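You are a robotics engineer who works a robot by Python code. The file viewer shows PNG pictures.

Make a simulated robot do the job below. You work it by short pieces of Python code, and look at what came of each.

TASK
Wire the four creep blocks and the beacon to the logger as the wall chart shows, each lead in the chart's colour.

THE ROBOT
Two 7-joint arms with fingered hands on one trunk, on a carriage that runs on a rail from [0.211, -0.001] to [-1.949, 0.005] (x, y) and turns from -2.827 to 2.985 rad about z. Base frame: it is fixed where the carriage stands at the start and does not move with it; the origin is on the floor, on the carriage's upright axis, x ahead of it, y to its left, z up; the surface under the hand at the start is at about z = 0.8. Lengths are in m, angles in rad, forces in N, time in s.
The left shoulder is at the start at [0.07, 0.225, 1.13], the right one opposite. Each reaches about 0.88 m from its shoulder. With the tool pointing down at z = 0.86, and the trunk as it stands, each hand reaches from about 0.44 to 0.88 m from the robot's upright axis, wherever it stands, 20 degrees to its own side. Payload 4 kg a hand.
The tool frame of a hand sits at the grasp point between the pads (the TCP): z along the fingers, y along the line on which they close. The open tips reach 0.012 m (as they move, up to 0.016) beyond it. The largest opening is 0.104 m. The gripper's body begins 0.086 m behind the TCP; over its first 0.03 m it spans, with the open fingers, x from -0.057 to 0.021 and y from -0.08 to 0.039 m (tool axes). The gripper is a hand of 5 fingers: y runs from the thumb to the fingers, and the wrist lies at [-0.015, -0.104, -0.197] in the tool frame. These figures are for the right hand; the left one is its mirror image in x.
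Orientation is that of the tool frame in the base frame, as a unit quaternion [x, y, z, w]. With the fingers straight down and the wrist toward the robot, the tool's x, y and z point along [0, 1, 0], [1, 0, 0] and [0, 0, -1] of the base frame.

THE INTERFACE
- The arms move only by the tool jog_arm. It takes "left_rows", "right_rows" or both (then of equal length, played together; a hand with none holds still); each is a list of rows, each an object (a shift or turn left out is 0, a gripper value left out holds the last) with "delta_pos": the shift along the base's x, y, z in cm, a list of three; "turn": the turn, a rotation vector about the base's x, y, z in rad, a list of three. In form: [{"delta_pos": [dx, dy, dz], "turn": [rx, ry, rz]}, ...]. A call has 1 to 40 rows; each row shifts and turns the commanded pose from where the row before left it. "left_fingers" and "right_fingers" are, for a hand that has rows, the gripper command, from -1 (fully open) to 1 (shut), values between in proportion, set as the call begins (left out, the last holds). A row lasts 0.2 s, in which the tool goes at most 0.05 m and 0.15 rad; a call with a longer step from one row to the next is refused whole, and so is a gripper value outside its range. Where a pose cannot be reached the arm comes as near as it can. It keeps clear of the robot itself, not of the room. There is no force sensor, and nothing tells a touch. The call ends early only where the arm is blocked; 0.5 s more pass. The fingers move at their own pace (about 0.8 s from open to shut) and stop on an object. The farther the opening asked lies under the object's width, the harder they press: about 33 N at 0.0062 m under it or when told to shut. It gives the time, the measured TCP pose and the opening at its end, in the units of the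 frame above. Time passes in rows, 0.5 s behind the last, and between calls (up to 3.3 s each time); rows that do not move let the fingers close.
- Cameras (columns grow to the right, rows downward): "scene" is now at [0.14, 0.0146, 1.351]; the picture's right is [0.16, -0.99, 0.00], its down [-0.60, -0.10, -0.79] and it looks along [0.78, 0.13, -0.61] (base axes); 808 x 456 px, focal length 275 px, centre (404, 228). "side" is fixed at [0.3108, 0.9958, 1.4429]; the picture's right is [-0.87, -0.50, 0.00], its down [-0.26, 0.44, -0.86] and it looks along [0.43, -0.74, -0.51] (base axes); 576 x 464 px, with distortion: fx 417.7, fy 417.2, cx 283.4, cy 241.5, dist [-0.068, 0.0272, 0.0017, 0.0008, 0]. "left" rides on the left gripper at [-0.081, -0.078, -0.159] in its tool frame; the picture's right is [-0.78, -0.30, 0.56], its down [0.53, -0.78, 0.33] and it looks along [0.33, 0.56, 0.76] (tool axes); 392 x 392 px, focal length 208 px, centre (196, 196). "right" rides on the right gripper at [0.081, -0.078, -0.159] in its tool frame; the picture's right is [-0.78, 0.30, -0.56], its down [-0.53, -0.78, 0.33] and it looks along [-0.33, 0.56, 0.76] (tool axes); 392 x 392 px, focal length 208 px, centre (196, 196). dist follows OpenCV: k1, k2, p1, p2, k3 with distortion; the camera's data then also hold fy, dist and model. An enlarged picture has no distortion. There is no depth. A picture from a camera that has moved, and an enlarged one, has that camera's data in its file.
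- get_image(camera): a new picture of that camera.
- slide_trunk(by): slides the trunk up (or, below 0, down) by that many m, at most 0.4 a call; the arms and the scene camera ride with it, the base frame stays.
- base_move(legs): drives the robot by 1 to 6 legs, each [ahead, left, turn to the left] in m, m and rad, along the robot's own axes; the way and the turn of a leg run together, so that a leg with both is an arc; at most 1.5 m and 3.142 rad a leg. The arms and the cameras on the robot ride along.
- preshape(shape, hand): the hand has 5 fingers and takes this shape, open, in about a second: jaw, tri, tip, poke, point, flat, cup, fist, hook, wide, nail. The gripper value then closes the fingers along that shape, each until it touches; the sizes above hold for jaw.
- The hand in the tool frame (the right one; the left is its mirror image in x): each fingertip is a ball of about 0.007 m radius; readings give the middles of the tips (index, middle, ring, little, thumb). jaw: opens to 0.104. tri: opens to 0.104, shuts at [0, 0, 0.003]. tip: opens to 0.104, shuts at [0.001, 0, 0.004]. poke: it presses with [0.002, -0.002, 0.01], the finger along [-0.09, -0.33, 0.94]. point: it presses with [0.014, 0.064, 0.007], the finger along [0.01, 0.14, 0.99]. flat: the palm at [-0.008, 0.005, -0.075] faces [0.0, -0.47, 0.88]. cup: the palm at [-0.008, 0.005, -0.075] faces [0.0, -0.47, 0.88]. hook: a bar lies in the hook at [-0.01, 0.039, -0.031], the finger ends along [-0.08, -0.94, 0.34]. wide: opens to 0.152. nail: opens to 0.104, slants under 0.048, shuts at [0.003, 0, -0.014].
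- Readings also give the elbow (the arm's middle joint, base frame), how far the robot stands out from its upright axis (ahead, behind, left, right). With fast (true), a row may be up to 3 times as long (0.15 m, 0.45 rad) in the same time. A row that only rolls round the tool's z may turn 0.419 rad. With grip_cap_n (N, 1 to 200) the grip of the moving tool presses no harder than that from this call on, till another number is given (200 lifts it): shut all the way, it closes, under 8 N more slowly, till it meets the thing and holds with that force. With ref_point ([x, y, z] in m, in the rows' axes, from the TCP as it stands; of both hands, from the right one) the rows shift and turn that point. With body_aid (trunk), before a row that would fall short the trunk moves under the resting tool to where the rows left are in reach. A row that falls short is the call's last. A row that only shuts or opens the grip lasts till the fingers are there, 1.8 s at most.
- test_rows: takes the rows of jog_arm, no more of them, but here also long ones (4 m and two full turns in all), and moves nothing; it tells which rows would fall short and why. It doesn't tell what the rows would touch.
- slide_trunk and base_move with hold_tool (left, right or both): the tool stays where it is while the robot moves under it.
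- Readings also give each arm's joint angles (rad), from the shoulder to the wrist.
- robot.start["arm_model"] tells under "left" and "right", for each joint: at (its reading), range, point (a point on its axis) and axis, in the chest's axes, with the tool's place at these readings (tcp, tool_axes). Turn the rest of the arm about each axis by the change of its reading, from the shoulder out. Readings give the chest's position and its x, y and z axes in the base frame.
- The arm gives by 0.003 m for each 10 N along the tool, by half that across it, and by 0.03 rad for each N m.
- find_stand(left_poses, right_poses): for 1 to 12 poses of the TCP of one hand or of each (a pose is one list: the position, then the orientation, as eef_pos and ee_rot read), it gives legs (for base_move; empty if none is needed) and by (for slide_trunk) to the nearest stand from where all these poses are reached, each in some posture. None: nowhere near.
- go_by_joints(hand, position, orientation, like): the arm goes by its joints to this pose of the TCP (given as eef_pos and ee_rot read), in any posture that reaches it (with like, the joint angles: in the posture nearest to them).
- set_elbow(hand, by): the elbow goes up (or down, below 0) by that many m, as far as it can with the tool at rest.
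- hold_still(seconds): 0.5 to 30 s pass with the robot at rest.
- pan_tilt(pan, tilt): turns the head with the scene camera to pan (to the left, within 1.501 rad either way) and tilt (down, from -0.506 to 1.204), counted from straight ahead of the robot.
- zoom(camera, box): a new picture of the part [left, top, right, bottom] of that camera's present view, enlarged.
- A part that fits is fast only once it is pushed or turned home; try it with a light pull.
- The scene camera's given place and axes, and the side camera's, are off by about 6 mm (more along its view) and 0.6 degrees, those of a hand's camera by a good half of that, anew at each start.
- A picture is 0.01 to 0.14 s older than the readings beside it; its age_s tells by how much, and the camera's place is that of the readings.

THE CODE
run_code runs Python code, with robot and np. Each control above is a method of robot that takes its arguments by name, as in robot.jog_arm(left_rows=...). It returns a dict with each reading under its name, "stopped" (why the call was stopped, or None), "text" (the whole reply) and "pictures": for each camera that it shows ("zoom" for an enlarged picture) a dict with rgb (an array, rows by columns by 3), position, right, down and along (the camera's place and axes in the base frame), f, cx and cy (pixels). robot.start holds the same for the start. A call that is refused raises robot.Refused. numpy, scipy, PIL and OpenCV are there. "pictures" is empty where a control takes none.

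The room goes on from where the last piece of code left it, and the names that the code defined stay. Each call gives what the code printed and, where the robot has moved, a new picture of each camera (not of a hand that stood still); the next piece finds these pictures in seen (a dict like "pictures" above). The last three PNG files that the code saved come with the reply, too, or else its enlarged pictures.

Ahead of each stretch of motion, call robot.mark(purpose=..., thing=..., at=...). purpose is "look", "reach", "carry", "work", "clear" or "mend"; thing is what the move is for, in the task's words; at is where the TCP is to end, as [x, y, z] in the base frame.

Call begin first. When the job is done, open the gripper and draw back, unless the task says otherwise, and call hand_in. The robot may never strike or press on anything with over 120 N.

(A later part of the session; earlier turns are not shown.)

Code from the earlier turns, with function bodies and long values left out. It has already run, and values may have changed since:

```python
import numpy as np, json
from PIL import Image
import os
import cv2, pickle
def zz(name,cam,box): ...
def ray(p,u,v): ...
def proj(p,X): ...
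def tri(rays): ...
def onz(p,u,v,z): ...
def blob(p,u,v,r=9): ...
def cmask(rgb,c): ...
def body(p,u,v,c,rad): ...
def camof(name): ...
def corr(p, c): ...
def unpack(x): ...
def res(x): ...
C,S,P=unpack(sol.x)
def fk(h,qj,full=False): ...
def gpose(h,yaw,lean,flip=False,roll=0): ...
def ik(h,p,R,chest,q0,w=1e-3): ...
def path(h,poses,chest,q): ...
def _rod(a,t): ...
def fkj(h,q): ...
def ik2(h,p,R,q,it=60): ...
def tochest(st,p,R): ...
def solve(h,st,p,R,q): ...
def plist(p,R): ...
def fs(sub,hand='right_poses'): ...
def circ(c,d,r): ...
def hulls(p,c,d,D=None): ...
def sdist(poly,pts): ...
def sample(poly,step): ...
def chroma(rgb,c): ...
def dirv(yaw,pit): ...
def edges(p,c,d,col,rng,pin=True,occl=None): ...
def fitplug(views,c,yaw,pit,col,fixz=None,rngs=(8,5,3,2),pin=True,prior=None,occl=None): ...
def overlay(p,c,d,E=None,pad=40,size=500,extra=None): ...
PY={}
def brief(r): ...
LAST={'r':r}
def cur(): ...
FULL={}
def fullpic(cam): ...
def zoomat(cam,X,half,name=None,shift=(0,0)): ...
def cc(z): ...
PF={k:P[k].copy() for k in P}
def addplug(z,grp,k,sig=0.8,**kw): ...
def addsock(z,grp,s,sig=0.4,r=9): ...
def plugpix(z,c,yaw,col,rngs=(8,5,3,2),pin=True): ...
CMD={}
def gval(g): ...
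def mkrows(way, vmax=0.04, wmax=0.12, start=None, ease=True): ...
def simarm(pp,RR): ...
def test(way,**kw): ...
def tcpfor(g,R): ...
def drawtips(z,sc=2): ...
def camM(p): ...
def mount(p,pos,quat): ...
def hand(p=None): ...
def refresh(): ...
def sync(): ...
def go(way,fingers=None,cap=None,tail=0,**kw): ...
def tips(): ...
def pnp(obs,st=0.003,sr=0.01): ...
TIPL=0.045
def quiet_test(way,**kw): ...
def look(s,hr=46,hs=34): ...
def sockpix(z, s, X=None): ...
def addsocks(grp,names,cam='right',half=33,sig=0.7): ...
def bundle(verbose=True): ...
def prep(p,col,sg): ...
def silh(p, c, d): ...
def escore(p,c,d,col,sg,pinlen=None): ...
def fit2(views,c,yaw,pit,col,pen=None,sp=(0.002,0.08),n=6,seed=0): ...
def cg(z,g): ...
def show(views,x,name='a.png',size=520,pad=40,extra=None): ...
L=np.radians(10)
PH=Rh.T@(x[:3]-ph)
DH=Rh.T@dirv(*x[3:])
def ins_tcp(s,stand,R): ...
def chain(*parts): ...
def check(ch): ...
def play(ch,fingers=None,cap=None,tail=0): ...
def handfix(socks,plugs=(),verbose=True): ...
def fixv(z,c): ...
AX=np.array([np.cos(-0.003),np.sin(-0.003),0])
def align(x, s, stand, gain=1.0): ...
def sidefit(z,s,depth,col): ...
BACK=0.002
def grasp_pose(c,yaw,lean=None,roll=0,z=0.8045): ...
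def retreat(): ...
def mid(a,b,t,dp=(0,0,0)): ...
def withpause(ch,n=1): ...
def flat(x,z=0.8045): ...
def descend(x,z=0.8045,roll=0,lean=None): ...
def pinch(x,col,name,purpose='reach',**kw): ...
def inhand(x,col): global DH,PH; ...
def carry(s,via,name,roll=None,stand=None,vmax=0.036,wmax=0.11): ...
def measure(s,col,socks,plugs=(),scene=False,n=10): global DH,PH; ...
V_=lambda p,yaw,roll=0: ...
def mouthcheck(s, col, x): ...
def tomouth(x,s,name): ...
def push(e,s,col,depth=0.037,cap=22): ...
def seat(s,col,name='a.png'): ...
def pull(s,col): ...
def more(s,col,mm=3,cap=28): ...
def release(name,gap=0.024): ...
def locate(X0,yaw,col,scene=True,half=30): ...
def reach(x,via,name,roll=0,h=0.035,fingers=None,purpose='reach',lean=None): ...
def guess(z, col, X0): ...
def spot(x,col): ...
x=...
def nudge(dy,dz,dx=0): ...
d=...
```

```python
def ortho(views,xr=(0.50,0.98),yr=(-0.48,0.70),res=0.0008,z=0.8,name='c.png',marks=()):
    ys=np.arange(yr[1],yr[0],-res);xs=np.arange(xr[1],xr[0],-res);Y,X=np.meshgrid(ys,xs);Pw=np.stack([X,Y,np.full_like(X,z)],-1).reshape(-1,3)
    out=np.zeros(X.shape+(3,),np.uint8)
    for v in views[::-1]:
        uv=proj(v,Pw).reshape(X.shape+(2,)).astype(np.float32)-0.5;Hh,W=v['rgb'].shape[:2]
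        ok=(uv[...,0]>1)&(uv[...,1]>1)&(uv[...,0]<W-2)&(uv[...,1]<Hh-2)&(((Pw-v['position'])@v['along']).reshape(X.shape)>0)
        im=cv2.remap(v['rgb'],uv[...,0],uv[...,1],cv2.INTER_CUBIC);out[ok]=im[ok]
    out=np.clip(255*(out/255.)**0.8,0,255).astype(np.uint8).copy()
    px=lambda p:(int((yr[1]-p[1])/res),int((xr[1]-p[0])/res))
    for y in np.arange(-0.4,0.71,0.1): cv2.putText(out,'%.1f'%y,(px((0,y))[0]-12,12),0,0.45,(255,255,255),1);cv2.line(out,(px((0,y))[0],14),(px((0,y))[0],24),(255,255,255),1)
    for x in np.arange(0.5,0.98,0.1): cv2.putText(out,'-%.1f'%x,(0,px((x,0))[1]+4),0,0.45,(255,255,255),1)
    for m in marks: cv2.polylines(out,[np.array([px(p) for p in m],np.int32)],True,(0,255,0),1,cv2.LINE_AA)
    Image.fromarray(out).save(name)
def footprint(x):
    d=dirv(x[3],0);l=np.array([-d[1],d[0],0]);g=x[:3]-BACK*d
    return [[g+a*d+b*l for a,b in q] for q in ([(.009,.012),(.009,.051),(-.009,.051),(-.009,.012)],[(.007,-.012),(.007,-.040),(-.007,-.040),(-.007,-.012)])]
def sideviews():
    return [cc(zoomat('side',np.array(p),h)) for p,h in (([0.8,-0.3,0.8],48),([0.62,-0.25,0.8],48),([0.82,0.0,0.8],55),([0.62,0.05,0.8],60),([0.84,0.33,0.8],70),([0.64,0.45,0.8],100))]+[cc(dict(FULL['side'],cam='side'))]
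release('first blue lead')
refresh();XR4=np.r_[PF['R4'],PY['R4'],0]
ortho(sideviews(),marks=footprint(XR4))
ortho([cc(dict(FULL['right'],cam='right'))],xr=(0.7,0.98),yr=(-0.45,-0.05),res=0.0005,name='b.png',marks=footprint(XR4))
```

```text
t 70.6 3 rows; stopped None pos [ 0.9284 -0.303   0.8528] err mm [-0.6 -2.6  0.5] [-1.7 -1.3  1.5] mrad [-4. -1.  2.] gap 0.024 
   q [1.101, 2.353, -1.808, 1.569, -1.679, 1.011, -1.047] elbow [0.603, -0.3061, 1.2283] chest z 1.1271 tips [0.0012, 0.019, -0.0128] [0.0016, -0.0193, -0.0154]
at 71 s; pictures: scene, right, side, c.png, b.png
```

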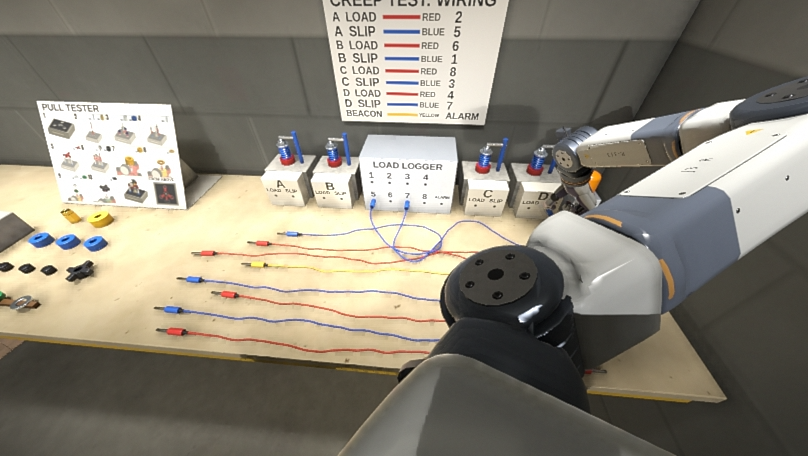

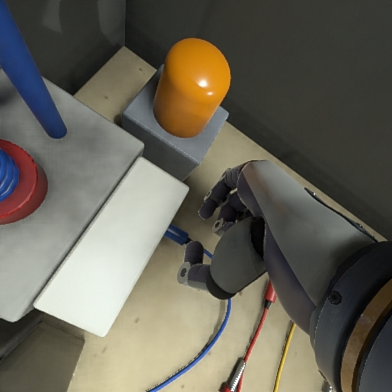

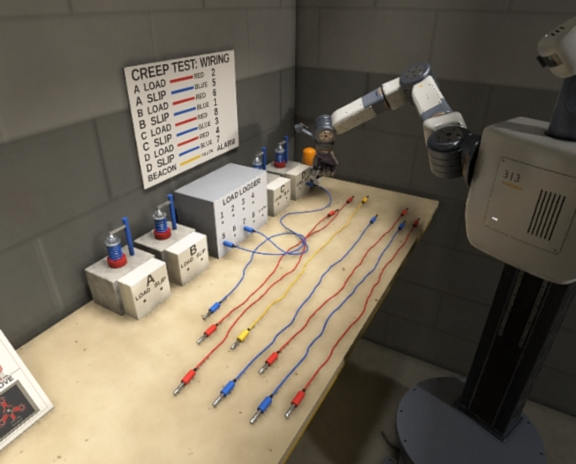

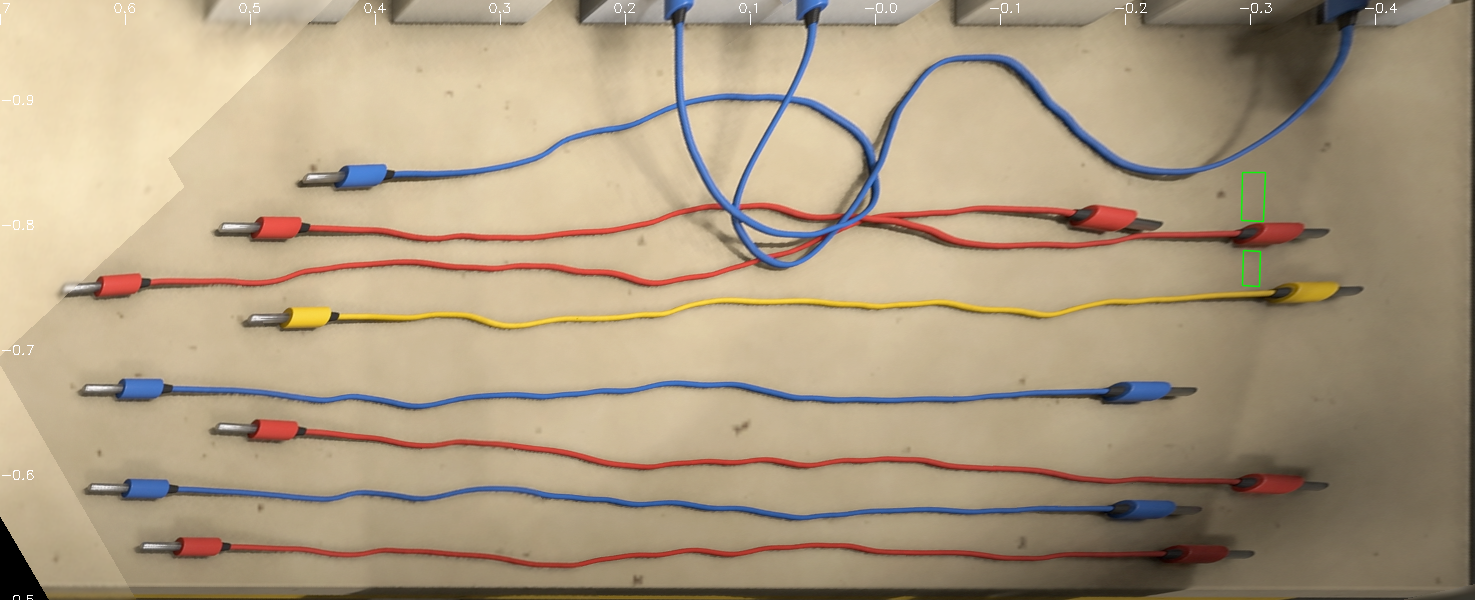

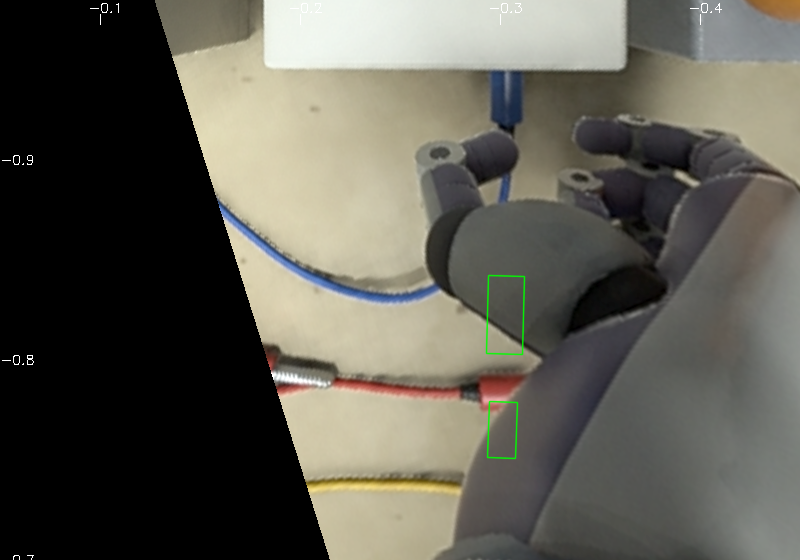

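```python
r=reach(XR4,[V_([0.855,-0.305,0.865],-35,10)],'first red lead')
x=spot(XR4,'r')
```

```text
13 rows ok | model err 0.0000 margin 0.20 elbow max x 0.69 min y -0.30 min z 1.23 wrist max x 0.90 min z 1.02
t 73.6 13 rows; stopped None pos [ 0.7903 -0.3034  0.8244] err mm [ 0.9 -2.5 -0.3] [ 0.1 -1.8 -0.3] mrad [ 0.  7. -3.] gap 0.024 
   q [1.073, 2.204, -1.95, 1.436, -1.08, 1.55, 0.265] elbow [0.6446, -0.2817, 1.2119] chest z 1.1318 tips [0.0012, 0.019, -0.0128] [0.0016, -0.0193, -0.0154]
spot [ 7.8880e-01 -3.0280e-01  8.0450e-01 -1.5914e+00  1.0000e-04] 0.42
at 74 s; pictures: scene, right, side, a.png
```

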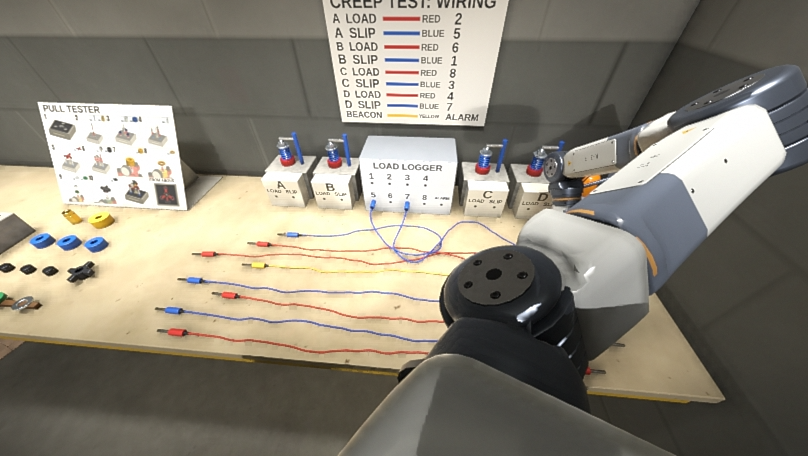

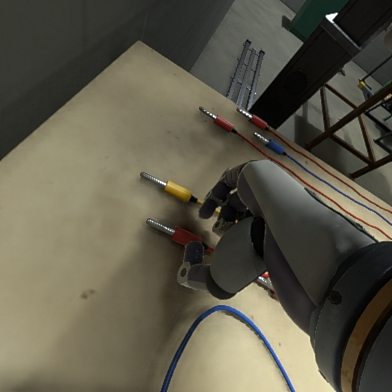

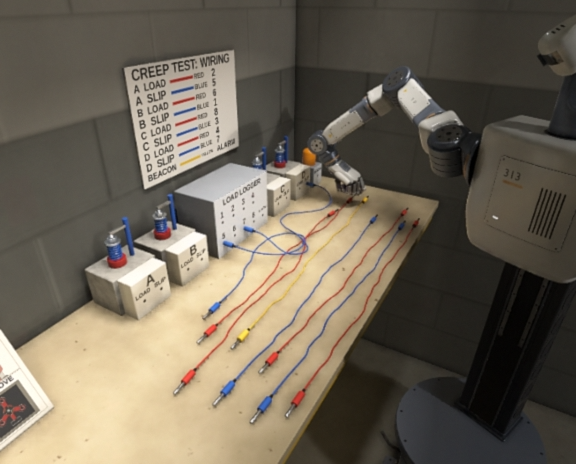

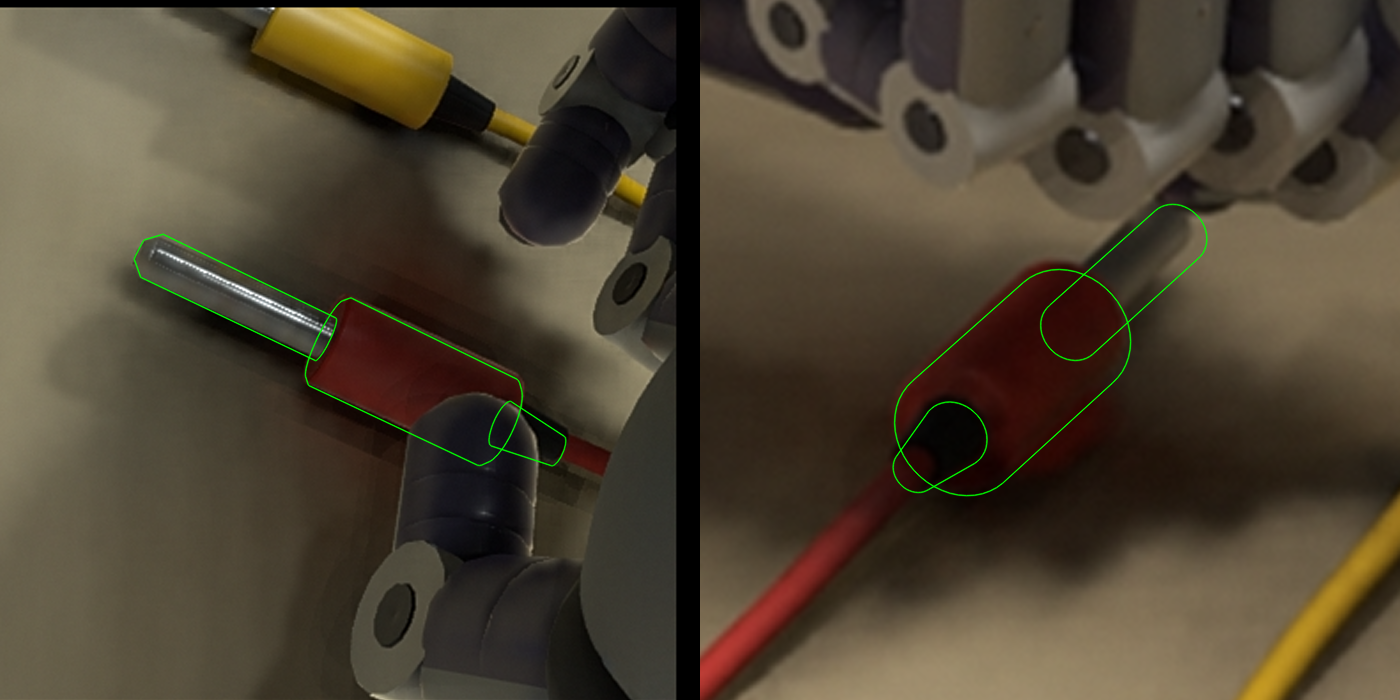

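```python
def nominal():
    global PH,DH
    PH=np.array([0.0045,-0.0005,-0.0125]);DH=np.array([np.cos(L),0,np.sin(L)])
def gripped():
    r=LAST['r'];ok=0.0065<r['right_finger_gap']<0.017 and r['stopped'] is None and PH[2]<-0.0102
    print('grip ok' if ok else 'GRIP DOUBTFUL');os.replace('a.png','b.png');return ok
y=pinch(x,'r','first red lead')
if gripped():
    nominal()
    r=carry('6',[V_([0.785,-0.22,0.875],-68,5),V_([0.83,0.0,0.895],-18,12),V_([0.872,0.14,0.875],0,8)],'first red lead',roll=np.radians(7))
    x=measure('6','r',['1','2','3','4','6','8'])
```

```text
t 74.7 3 rows; stopped None pos [ 0.788  -0.2995  0.7905] err mm [ 1.3 -1.7  0.8] [-0.2  0.8  3.1] mrad [-1.  4. -0.] gap 0.024 
   q [1.115, 2.154, -2.04, 1.419, -1.08, 1.482, 0.267] elbow [0.6551, -0.2792, 1.1978] chest z 1.1294 tips [0.0027, 0.0192, -0.0147] [0.0023, -0.0194, -0.0155]
t 75.5 1 rows; stopped None pos [ 0.7898 -0.2992  0.7924] err mm [ 3.  -1.4  2.7] [0.6 0.7 3.3] mrad [-1.  0. -1.] gap 0.0132 
   q [1.115, 2.155, -2.037, 1.419, -1.08, 1.48, 0.267] elbow [0.6557, -0.28, 1.1938] chest z 1.1293 tips [0.0043, 0.011, -0.0145] [0.0016, -0.0159, -0.0146]
plug [ 7.8970e-01 -3.0290e-01  8.0500e-01 -1.5774e+00 -6.0000e-04] 0.42 in hand [ 0.0059 -0.     -0.0117] [ 0.984 -0.015  0.175] tips z [0.8075 0.8071]
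grip ok
22 rows ok | model err 0.0000 margin 0.22 elbow max x 0.77 min y -0.27 min z 1.17 wrist max x 0.89 min z 0.98
t 81.0 22 rows; stopped None pos [0.8837 0.1571 0.8251] err mm [ 1.7 -0.8 -0.5] [ 0.5  1.3 -1.3] mrad [-7.  0.  1.] gap 0.0088 
   q [0.867, 1.346, -1.042, 1.637, -1.943, 1.932, -0.08] elbow [0.7766, -0.0752, 1.0794] chest z 1.1313 tips [0.0031, 0.0103, -0.0135] [0.0018, -0.0132, -0.0152]
1 [-1.3 12.5] 0.24; 2 [ 14.1 -12.7] 0.96; 3 [ 12.  -10.3] 1.1; 4 [10.5 -9. ] 1.09; 6 [ 9.  -7.7] 0.77; 8 [ 7.8 -6.6] 1.03; 
 fix [ 0.  -0.4 -0.5 -1.3  1.1  0.1] res [-0.3  0.5 -0.1 -0.1  0.   0.   0.3 -0.4 -0.   0. ]
plug [ 0.8885  0.157   0.8358  0.0585 -0.0172] 0.34 in hand [ 0.0062 -0.     -0.0108] [ 0.979 -0.055  0.196] tip-socket mm [-28.3   3.4  -2.6]
at 81 s; pictures: scene, right, side, b.png, a.png
```

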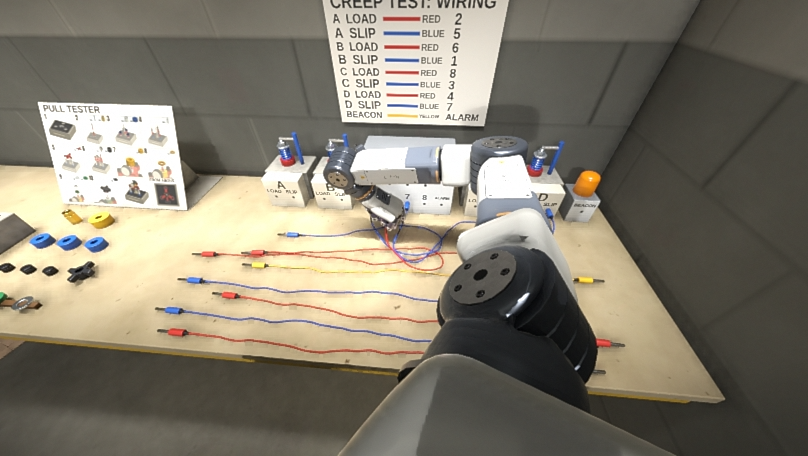

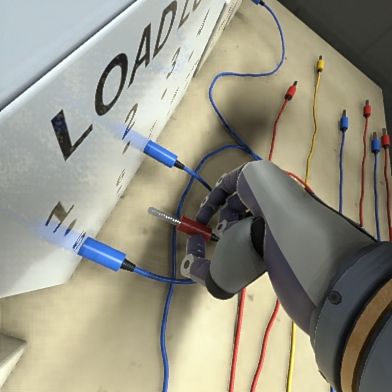

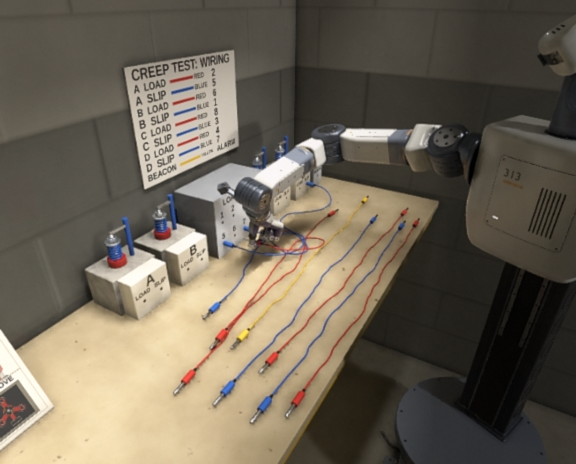

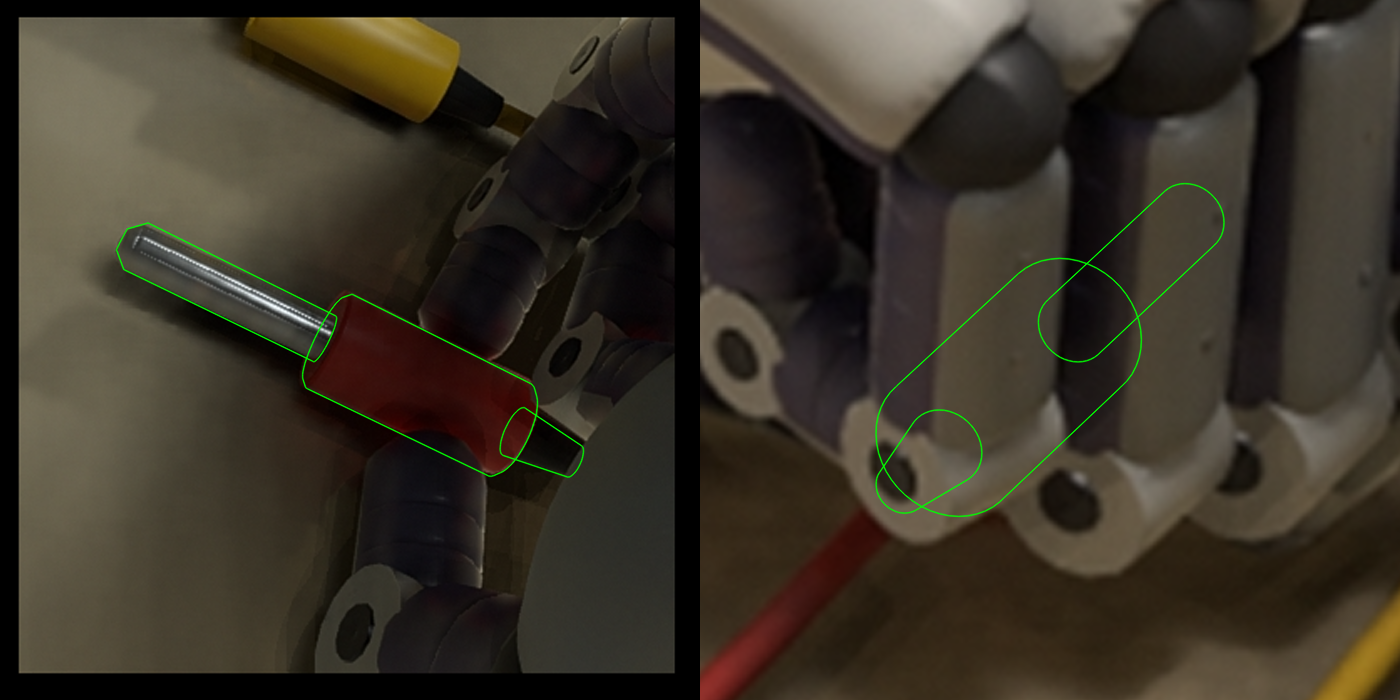

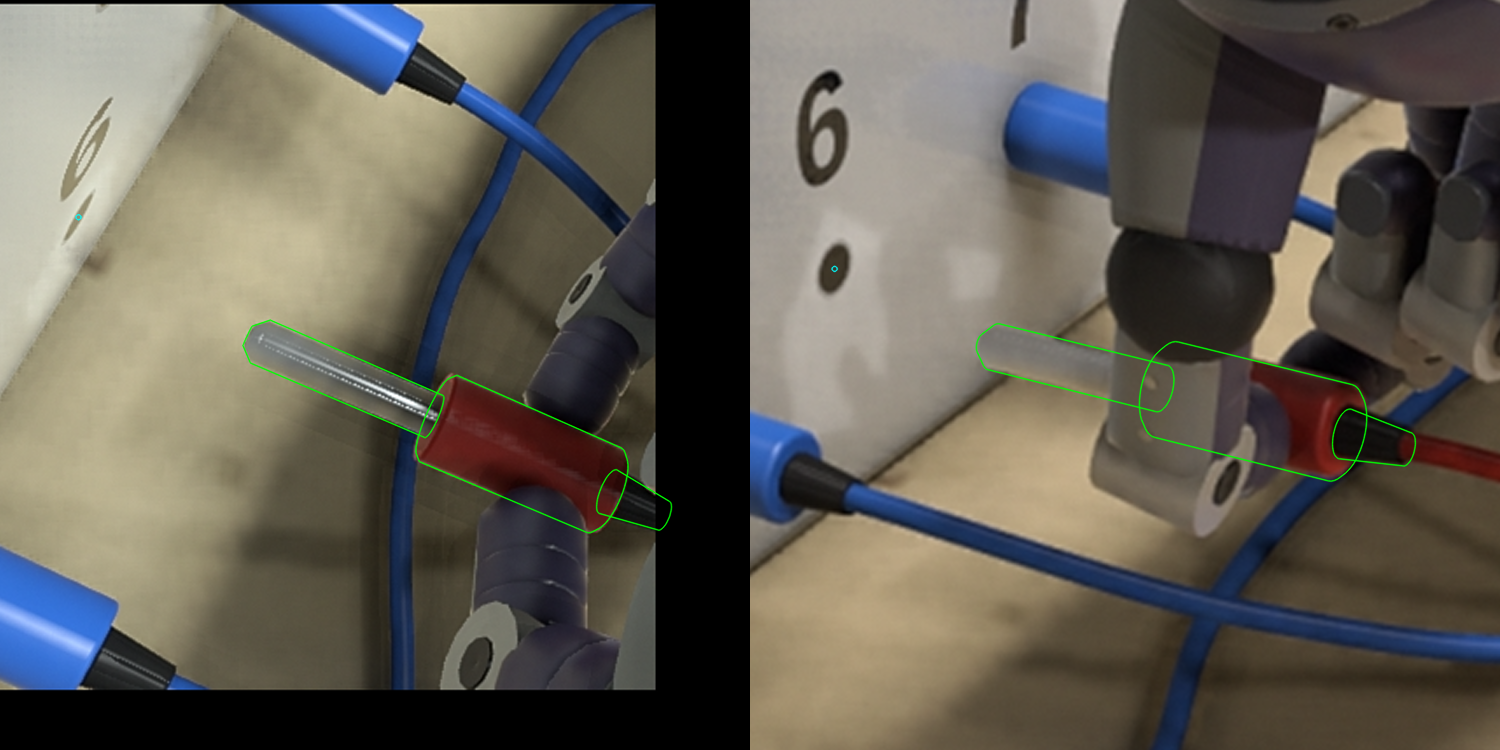

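```python
def mouthcheck(s,col,x=None,stand=0.002):
    refresh();z2=zoomat('side',S[s]-0.025*AX,30);v=cc(z2);c0=S[s]-(TIPL+stand)*AX
    o,d=ray(v,*proj(v,c0))
    y,m=fit2([v],c0,-0.003,0,col,n=8,sp=(0.0012,0.02),pen=lambda y:(((y[:3]-c0)@d)/0.001)**2*0.05+((y[0]-c0[0])/0.002)**2*0.02+(((y[3]+0.003)/0.02)**2+(y[4]/0.02)**2)*0.01)
    e=y[:3]+TIPL*dirv(*y[3:])-S[s]
    t=-(e[1:]@d[1:])/(d[1:]@d[1:]);e2=e+t*d;e2[0]=(e2[0]-stand)/2
    print('tip-socket mm',(e*1e3).round(1),'least miss',(e2*1e3).round(1),'yaw,pitch',y[3:].round(3),m)
    show([v],y,size=800,pad=70,extra=S[s]);return e2
r=tomouth(x,'6','first red lead')
e=mouthcheck('6','r')
```

```text
t 82.1 3 rows; stopped None pos [0.909  0.1563 0.827 ] err mm [ 1.6 -1.3 -0.4] [ 1.  -0.1  0.2] mrad [-5.  3.  5.] gap 0.0088 
   q [0.887, 1.323, -1.033, 1.536, -1.965, 1.937, -0.105] elbow [0.7772, -0.0628, 1.0747] chest z 1.1313 tips [0.0031, 0.0103, -0.0135] [0.0018, -0.0132, -0.0152]
tip-socket mm [-2.4 -0.5  0.2] least miss [-2.3 -0.2  0.3] yaw,pitch [ 0.002 -0.007] 0.22
at 82 s; pictures: scene, right, side, a.png
```

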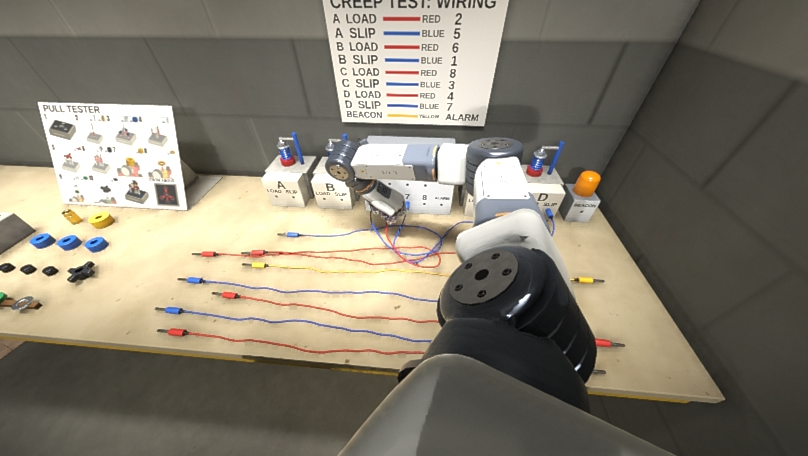

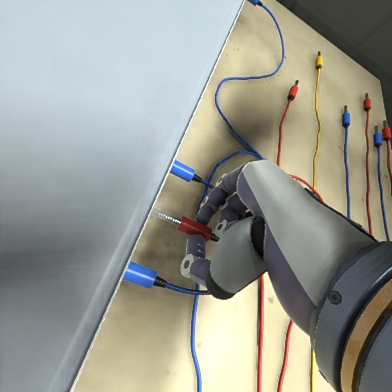

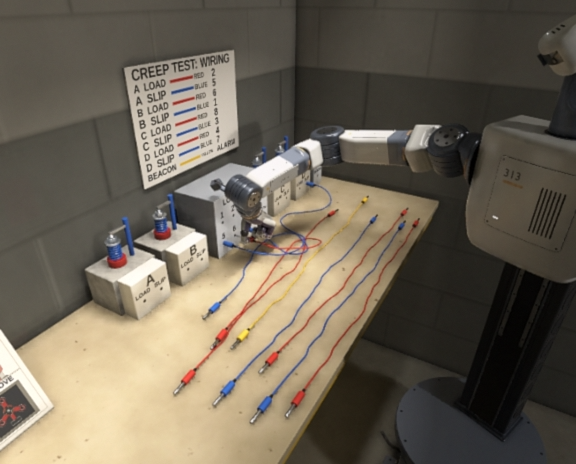

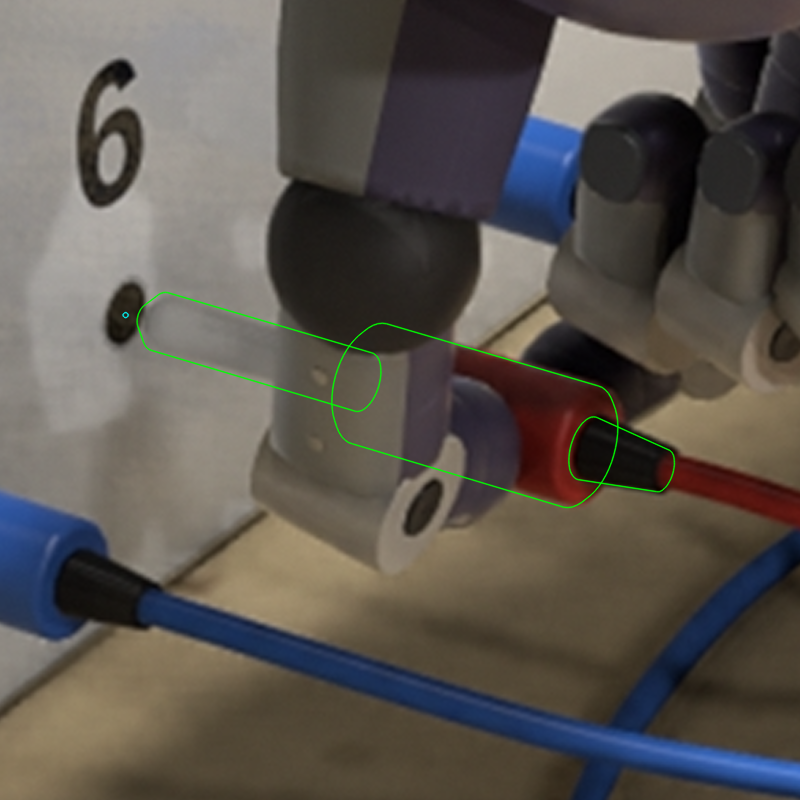

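```python
d=push(e,'6','r',depth=0.040,cap=26)
if d>30: d=pull('6','r')
```

```text
t 84.3 9 rows; stopped None pos [0.9441 0.1577 0.8274] err mm [-5.7  0.1  0.2] [-6.3  0.8 -0.1] mrad [-5.  1.  3.] gap 0.0062 
   q [0.922, 1.281, -1.037, 1.374, -2.026, 1.915, -0.237] elbow [0.7754, -0.0503, 1.0708] chest z 1.1317 tips [0.0028, 0.0104, -0.0133] [0.0004, -0.0122, -0.0155]
depth mm 31.0 dz 0.2 yaw,pitch [ 0.005 -0.02 ] 0.18
t 85.1 2 rows; stopped None pos [0.9432 0.1573 0.8269] err mm [ 0.5 -0.3 -0.2] [-0.6 -0.3  0.9] mrad [-5. -1.  2.] gap 0.0067 
   q [0.918, 1.29, -1.033, 1.395, -2.021, 1.918, -0.222] elbow [0.7749, -0.0527, 1.0692] chest z 1.1312 tips [0.0028, 0.0104, -0.0133] [0.0015, -0.0131, -0.0149]
depth mm 30.9 dz 0.2 yaw,pitch [ 0.005 -0.014] 0.17
at 85 s; pictures: scene, right, side, a.png, b.png
```

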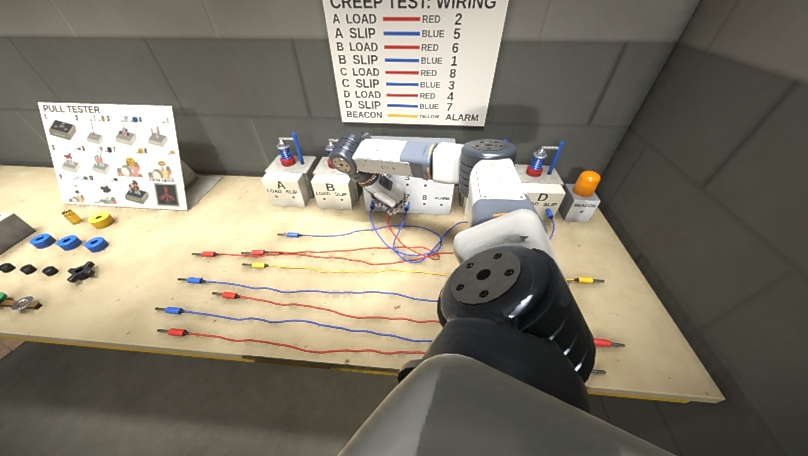

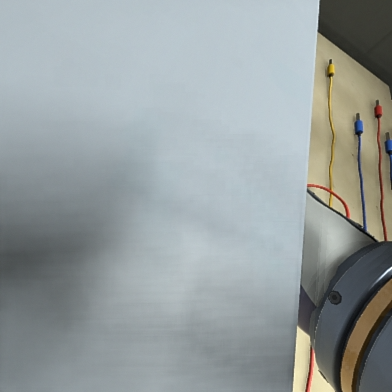

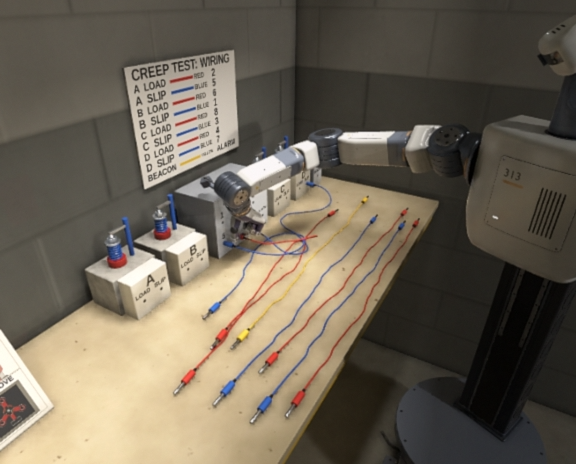

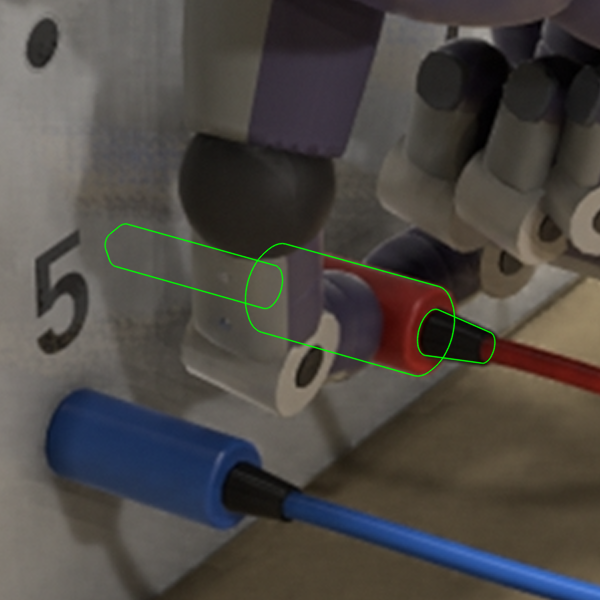

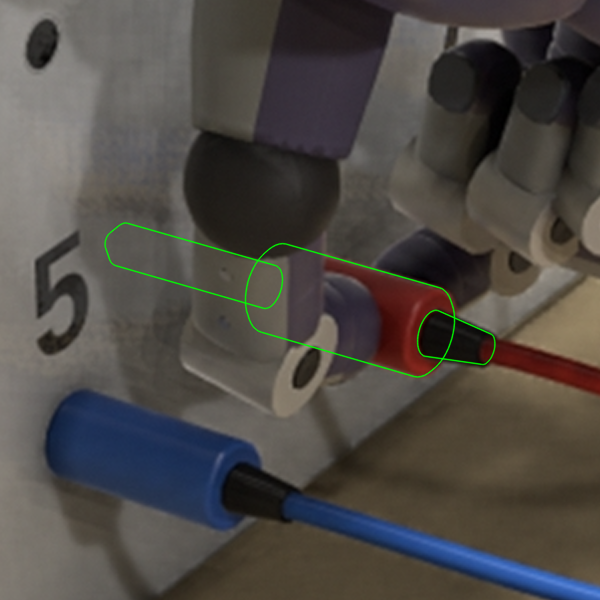

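```python
play(chain(([(CMD['p']-0.0025*AX,CMD['R'])],0.0035)));d=seat('6','r','b.png')
def pull(s,col):
    lag=np.clip(0.0012-((hand()[0][0]+LAST['r']['right_eef_pos'][0])/2-CMD['p'][0]),0.002,0.008)
    play(chain(([(CMD['p']-(lag+0.003)*AX,CMD['R'])],0.0056)),fingers=1.0,cap=2.5)
    return seat(s,col,'b.png')
assert d>30
release('first red lead',gap=0.021)
x=locate(PF['L4'],PY['L4'],'r');XL4=x
ortho([cg(zoomat('scene',np.array([0.75,0.5,0.8]),95),'scene1')],xr=(0.6,0.9),yr=(0.3,0.7),res=0.0004,name='a.png',marks=footprint(x))
```

```text
t 85.6 1 rows; stopped None pos [0.9433 0.1575 0.8257] err mm [ 3.1 -0.1 -1.5] [0.1 0.3 1.5] mrad [-3. -1.  1.] gap 0.0075 
   q [0.916, 1.292, -1.033, 1.401, -2.019, 1.92, -0.216] elbow [0.7753, -0.0544, 1.07] chest z 1.1306 tips [0.004, 0.011, -0.0136] [0.0018, -0.0134, -0.0153]
depth mm 30.9 dz 0.1 yaw,pitch [-0.001 -0.007] 0.17
t 87.4 3 rows; stopped None pos [0.923  0.1544 0.8556] err mm [-1.7 -0.2  1.1] [-1.4 -0.6  1.7] mrad [-6.  0.  3.] gap 0.0215 
   q [0.934, 1.335, -1.009, 1.504, -1.979, 1.988, -0.169] elbow [0.777, -0.0666, 1.0826] chest z 1.1306 tips [0.0017, 0.0182, -0.014] [0.0014, -0.0185, -0.0148]
located [ 0.7492  0.609   0.8045  1.6431 -0.0018] 0.69
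at 87 s; pictures: scene, right, side, b.png, c.png, a.png
```

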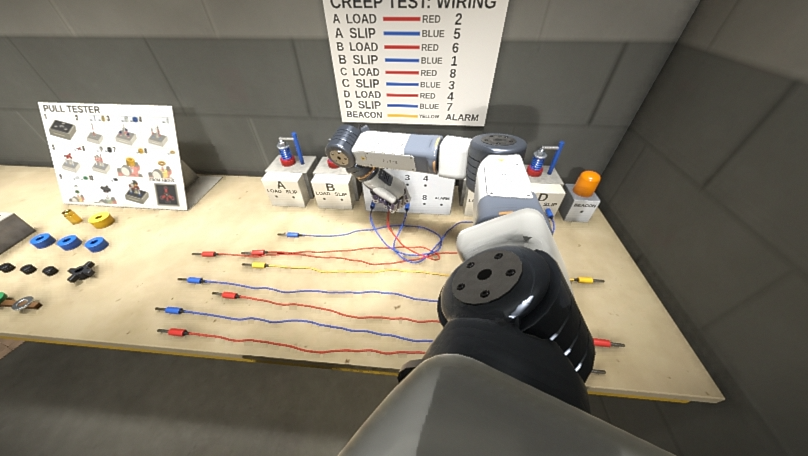

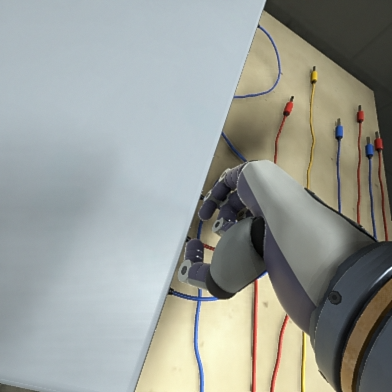

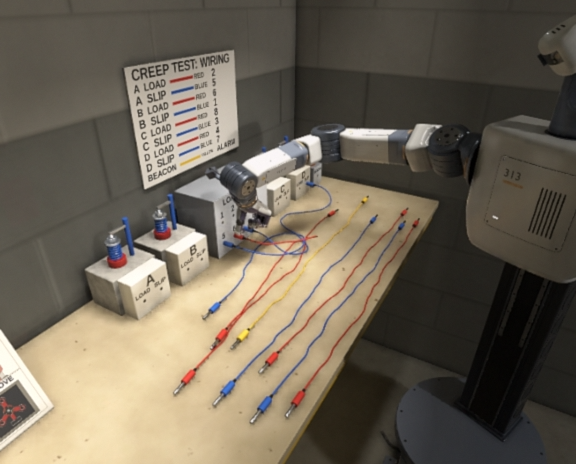

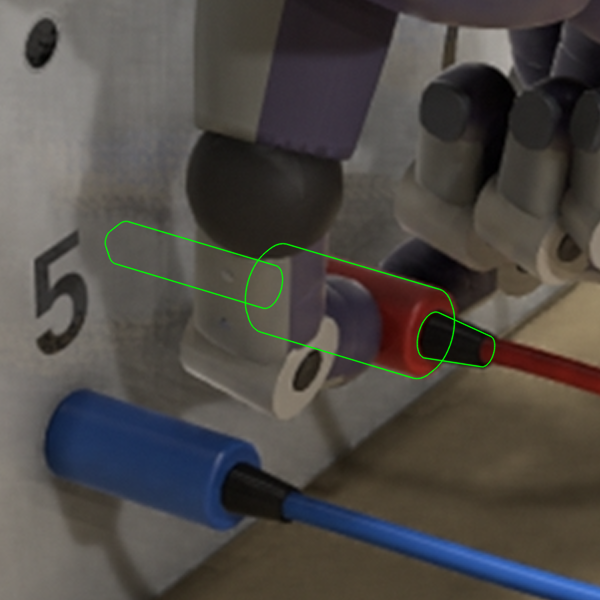

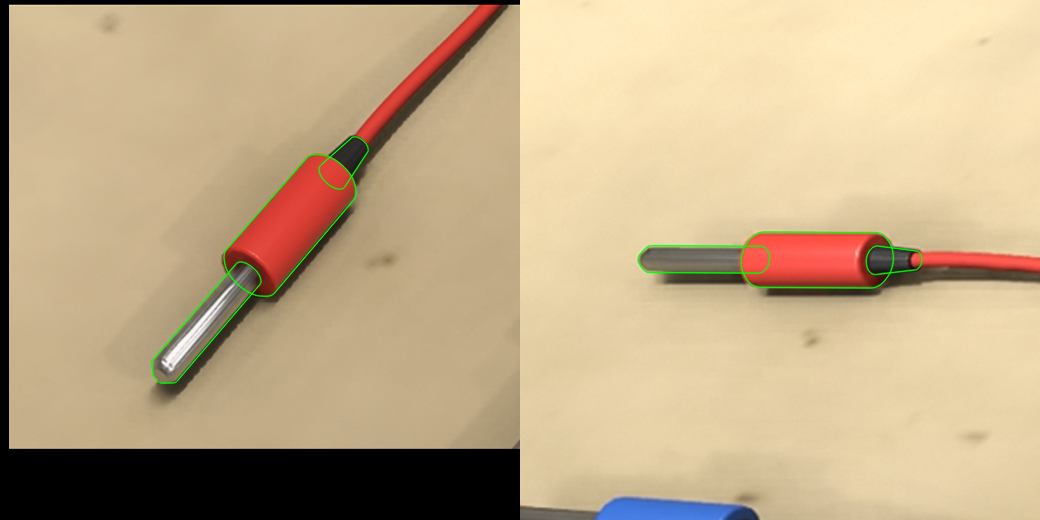

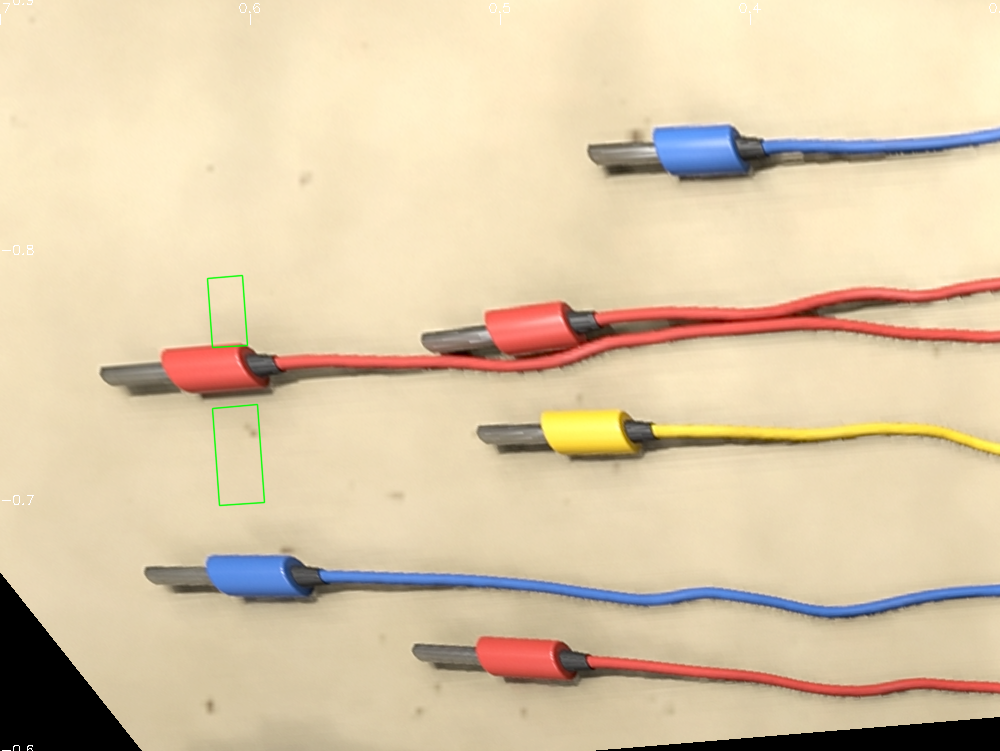

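```python
r=reach(XL4,[V_([0.885,0.25,0.885],15,14),V_([0.80,0.50,0.87],72,5)],'second red lead',fingers=gval(0.024))
x=spot(XL4,'r')
```

```text
14 rows ok | model err 0.0000 margin 0.04 elbow max x 0.78 min y -0.07 min z 1.09 wrist max x 0.88 min z 1.02
t 90.6 14 rows; stopped None pos [0.7497 0.6056 0.826 ] err mm [-0.4 -1.6  1.3] [-0.9 -1.9  2.9] mrad [ 2. -5.  3.] gap 0.0242 
   q [1.33, 0.382, -1.429, 0.873, -2.447, 1.363, -1.379] elbow [0.6641, 0.2286, 1.0567] chest z 1.1308 tips [0.0029, 0.0191, -0.0148] [0.0016, -0.02, -0.0155]
spot [7.4950e-01 6.0840e-01 8.0450e-01 1.6735e+00 2.0000e-04] 0.47
at 91 s; pictures: scene, right, side, a.png
```

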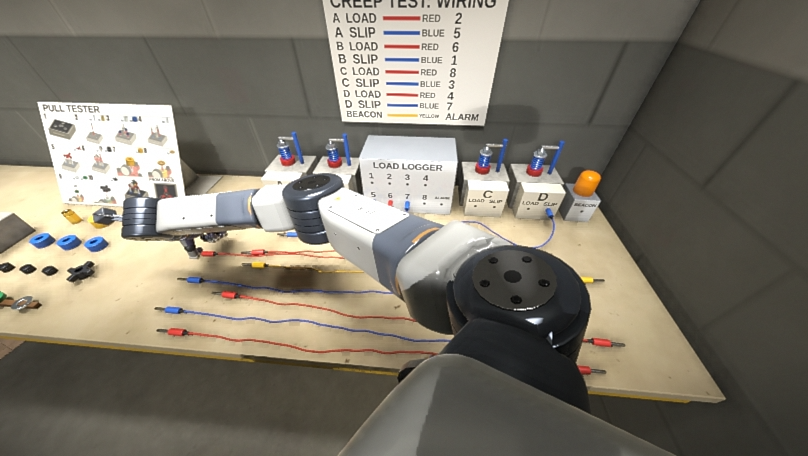

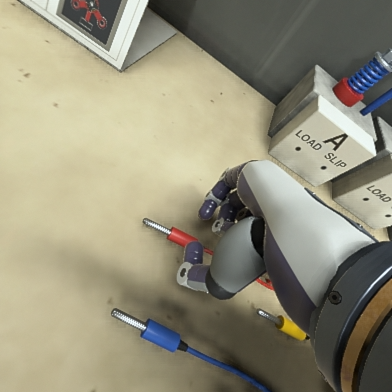

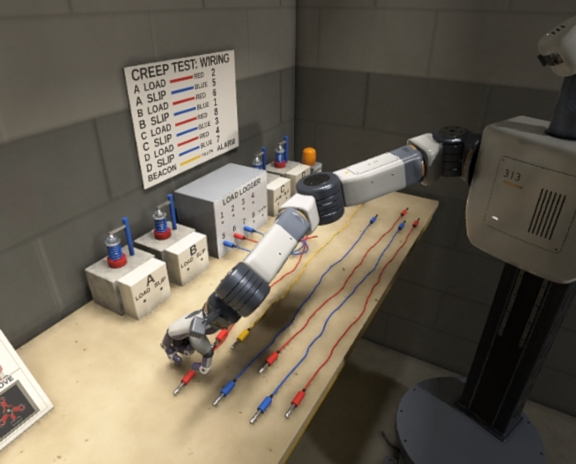

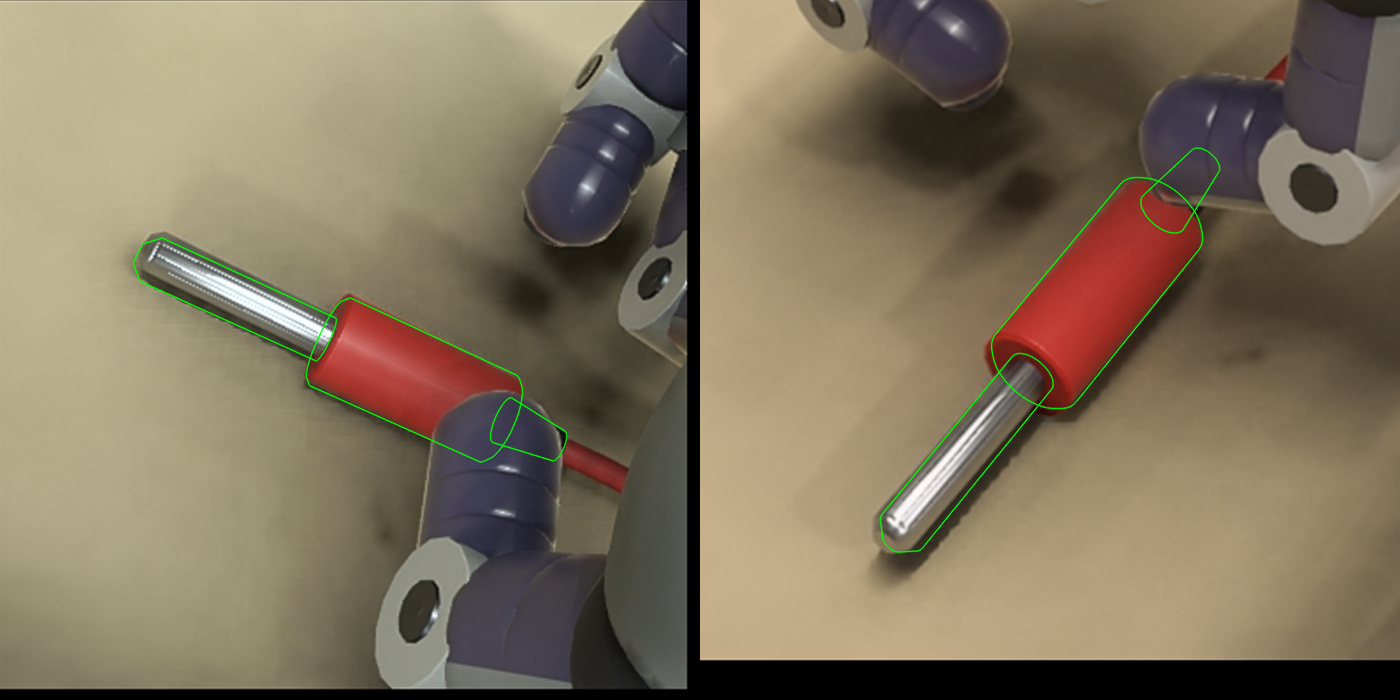

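```python
x[3]=1.655
y=pinch(x,'r','second red lead')
if gripped():
    nominal()
    r=carry('8',[V_([0.785,0.52,0.89],75,6),V_([0.84,0.24,0.92],18,20),V_([0.873,0.075,0.875],0,18)],'second red lead',roll=np.radians(18))
    x=measure('8','r',['2','3','4','8','AA','CL'])
```

```text
t 91.7 3 rows; stopped None pos [0.7502 0.6048 0.7925] err mm [-1.1 -2.8  2.8] [-1.1 -0.2  3.3] mrad [ 5. -4.  0.] gap 0.0242 
   q [1.285, 0.353, -1.445, 0.806, -2.461, 1.286, -1.368] elbow [0.6518, 0.2332, 1.0406] chest z 1.13 tips [0.0029, 0.0191, -0.0148] [0.0013, -0.0198, -0.0152]
t 92.5 1 rows; stopped None pos [0.7499 0.6049 0.7928] err mm [-1.5 -2.7  3.1] [-1.4 -0.1  3.6] mrad [ 6. -4.  0.] gap 0.0131 
   q [1.285, 0.353, -1.445, 0.808, -2.461, 1.288, -1.368] elbow [0.6518, 0.2332, 1.0406] chest z 1.1299 tips [0.0033, 0.0119, -0.0126] [0.0031, -0.015, -0.0156]
plug [7.5050e-01 6.0630e-01 8.0500e-01 1.6949e+00 1.0000e-04] 0.46 in hand [ 0.0035  0.0009 -0.0118] [ 0.983 -0.04   0.178] tips z [0.8058 0.8086]
grip ok
23 rows ok | model err 0.0000 margin 0.17 elbow max x 0.78 min y -0.19 min z 1.05 wrist max x 0.83 min z 0.98
t 97.6 23 rows; stopped None pos [0.8819 0.0603 0.8248] err mm [ 0.3  0.1 -1.3] [-0.3  0.8  1.2] mrad [-6. -5.  6.] gap 0.0084 
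   q [1.009, 1.772, -1.377, 1.902, -1.808, 1.501, -0.113] elbow [0.7385, -0.1789, 1.155] chest z 1.1291 tips [0.0026, 0.0105, -0.0136] [0.0036, -0.0135, -0.0147]
2 [191.8  70.5] 0.85; 3 [12.8 -3.3] 1.03; 4 [8.2 1.9] 1.03; 8 [5.1 0.5] 1.01; AA [3.7 2.1] 1.05; CL [1.7 4.4] 1.02; 
 fix [ 0.5 -0.1  0.2 -0.3  0.1 -1. ] res [-0.1  0.  -0.  -0.  -0.   0.1  0.   0.1  0.1 -0.2]
plug [ 0.8849  0.0569  0.8372 -0.0509  0.0086] 0.35 in hand [ 0.0046  0.0001 -0.0115] [0.987 0.053 0.153] tip-socket mm [-31.5  -1.4  -0.1]
at 98 s; pictures: scene, right, side, b.png, a.png
```

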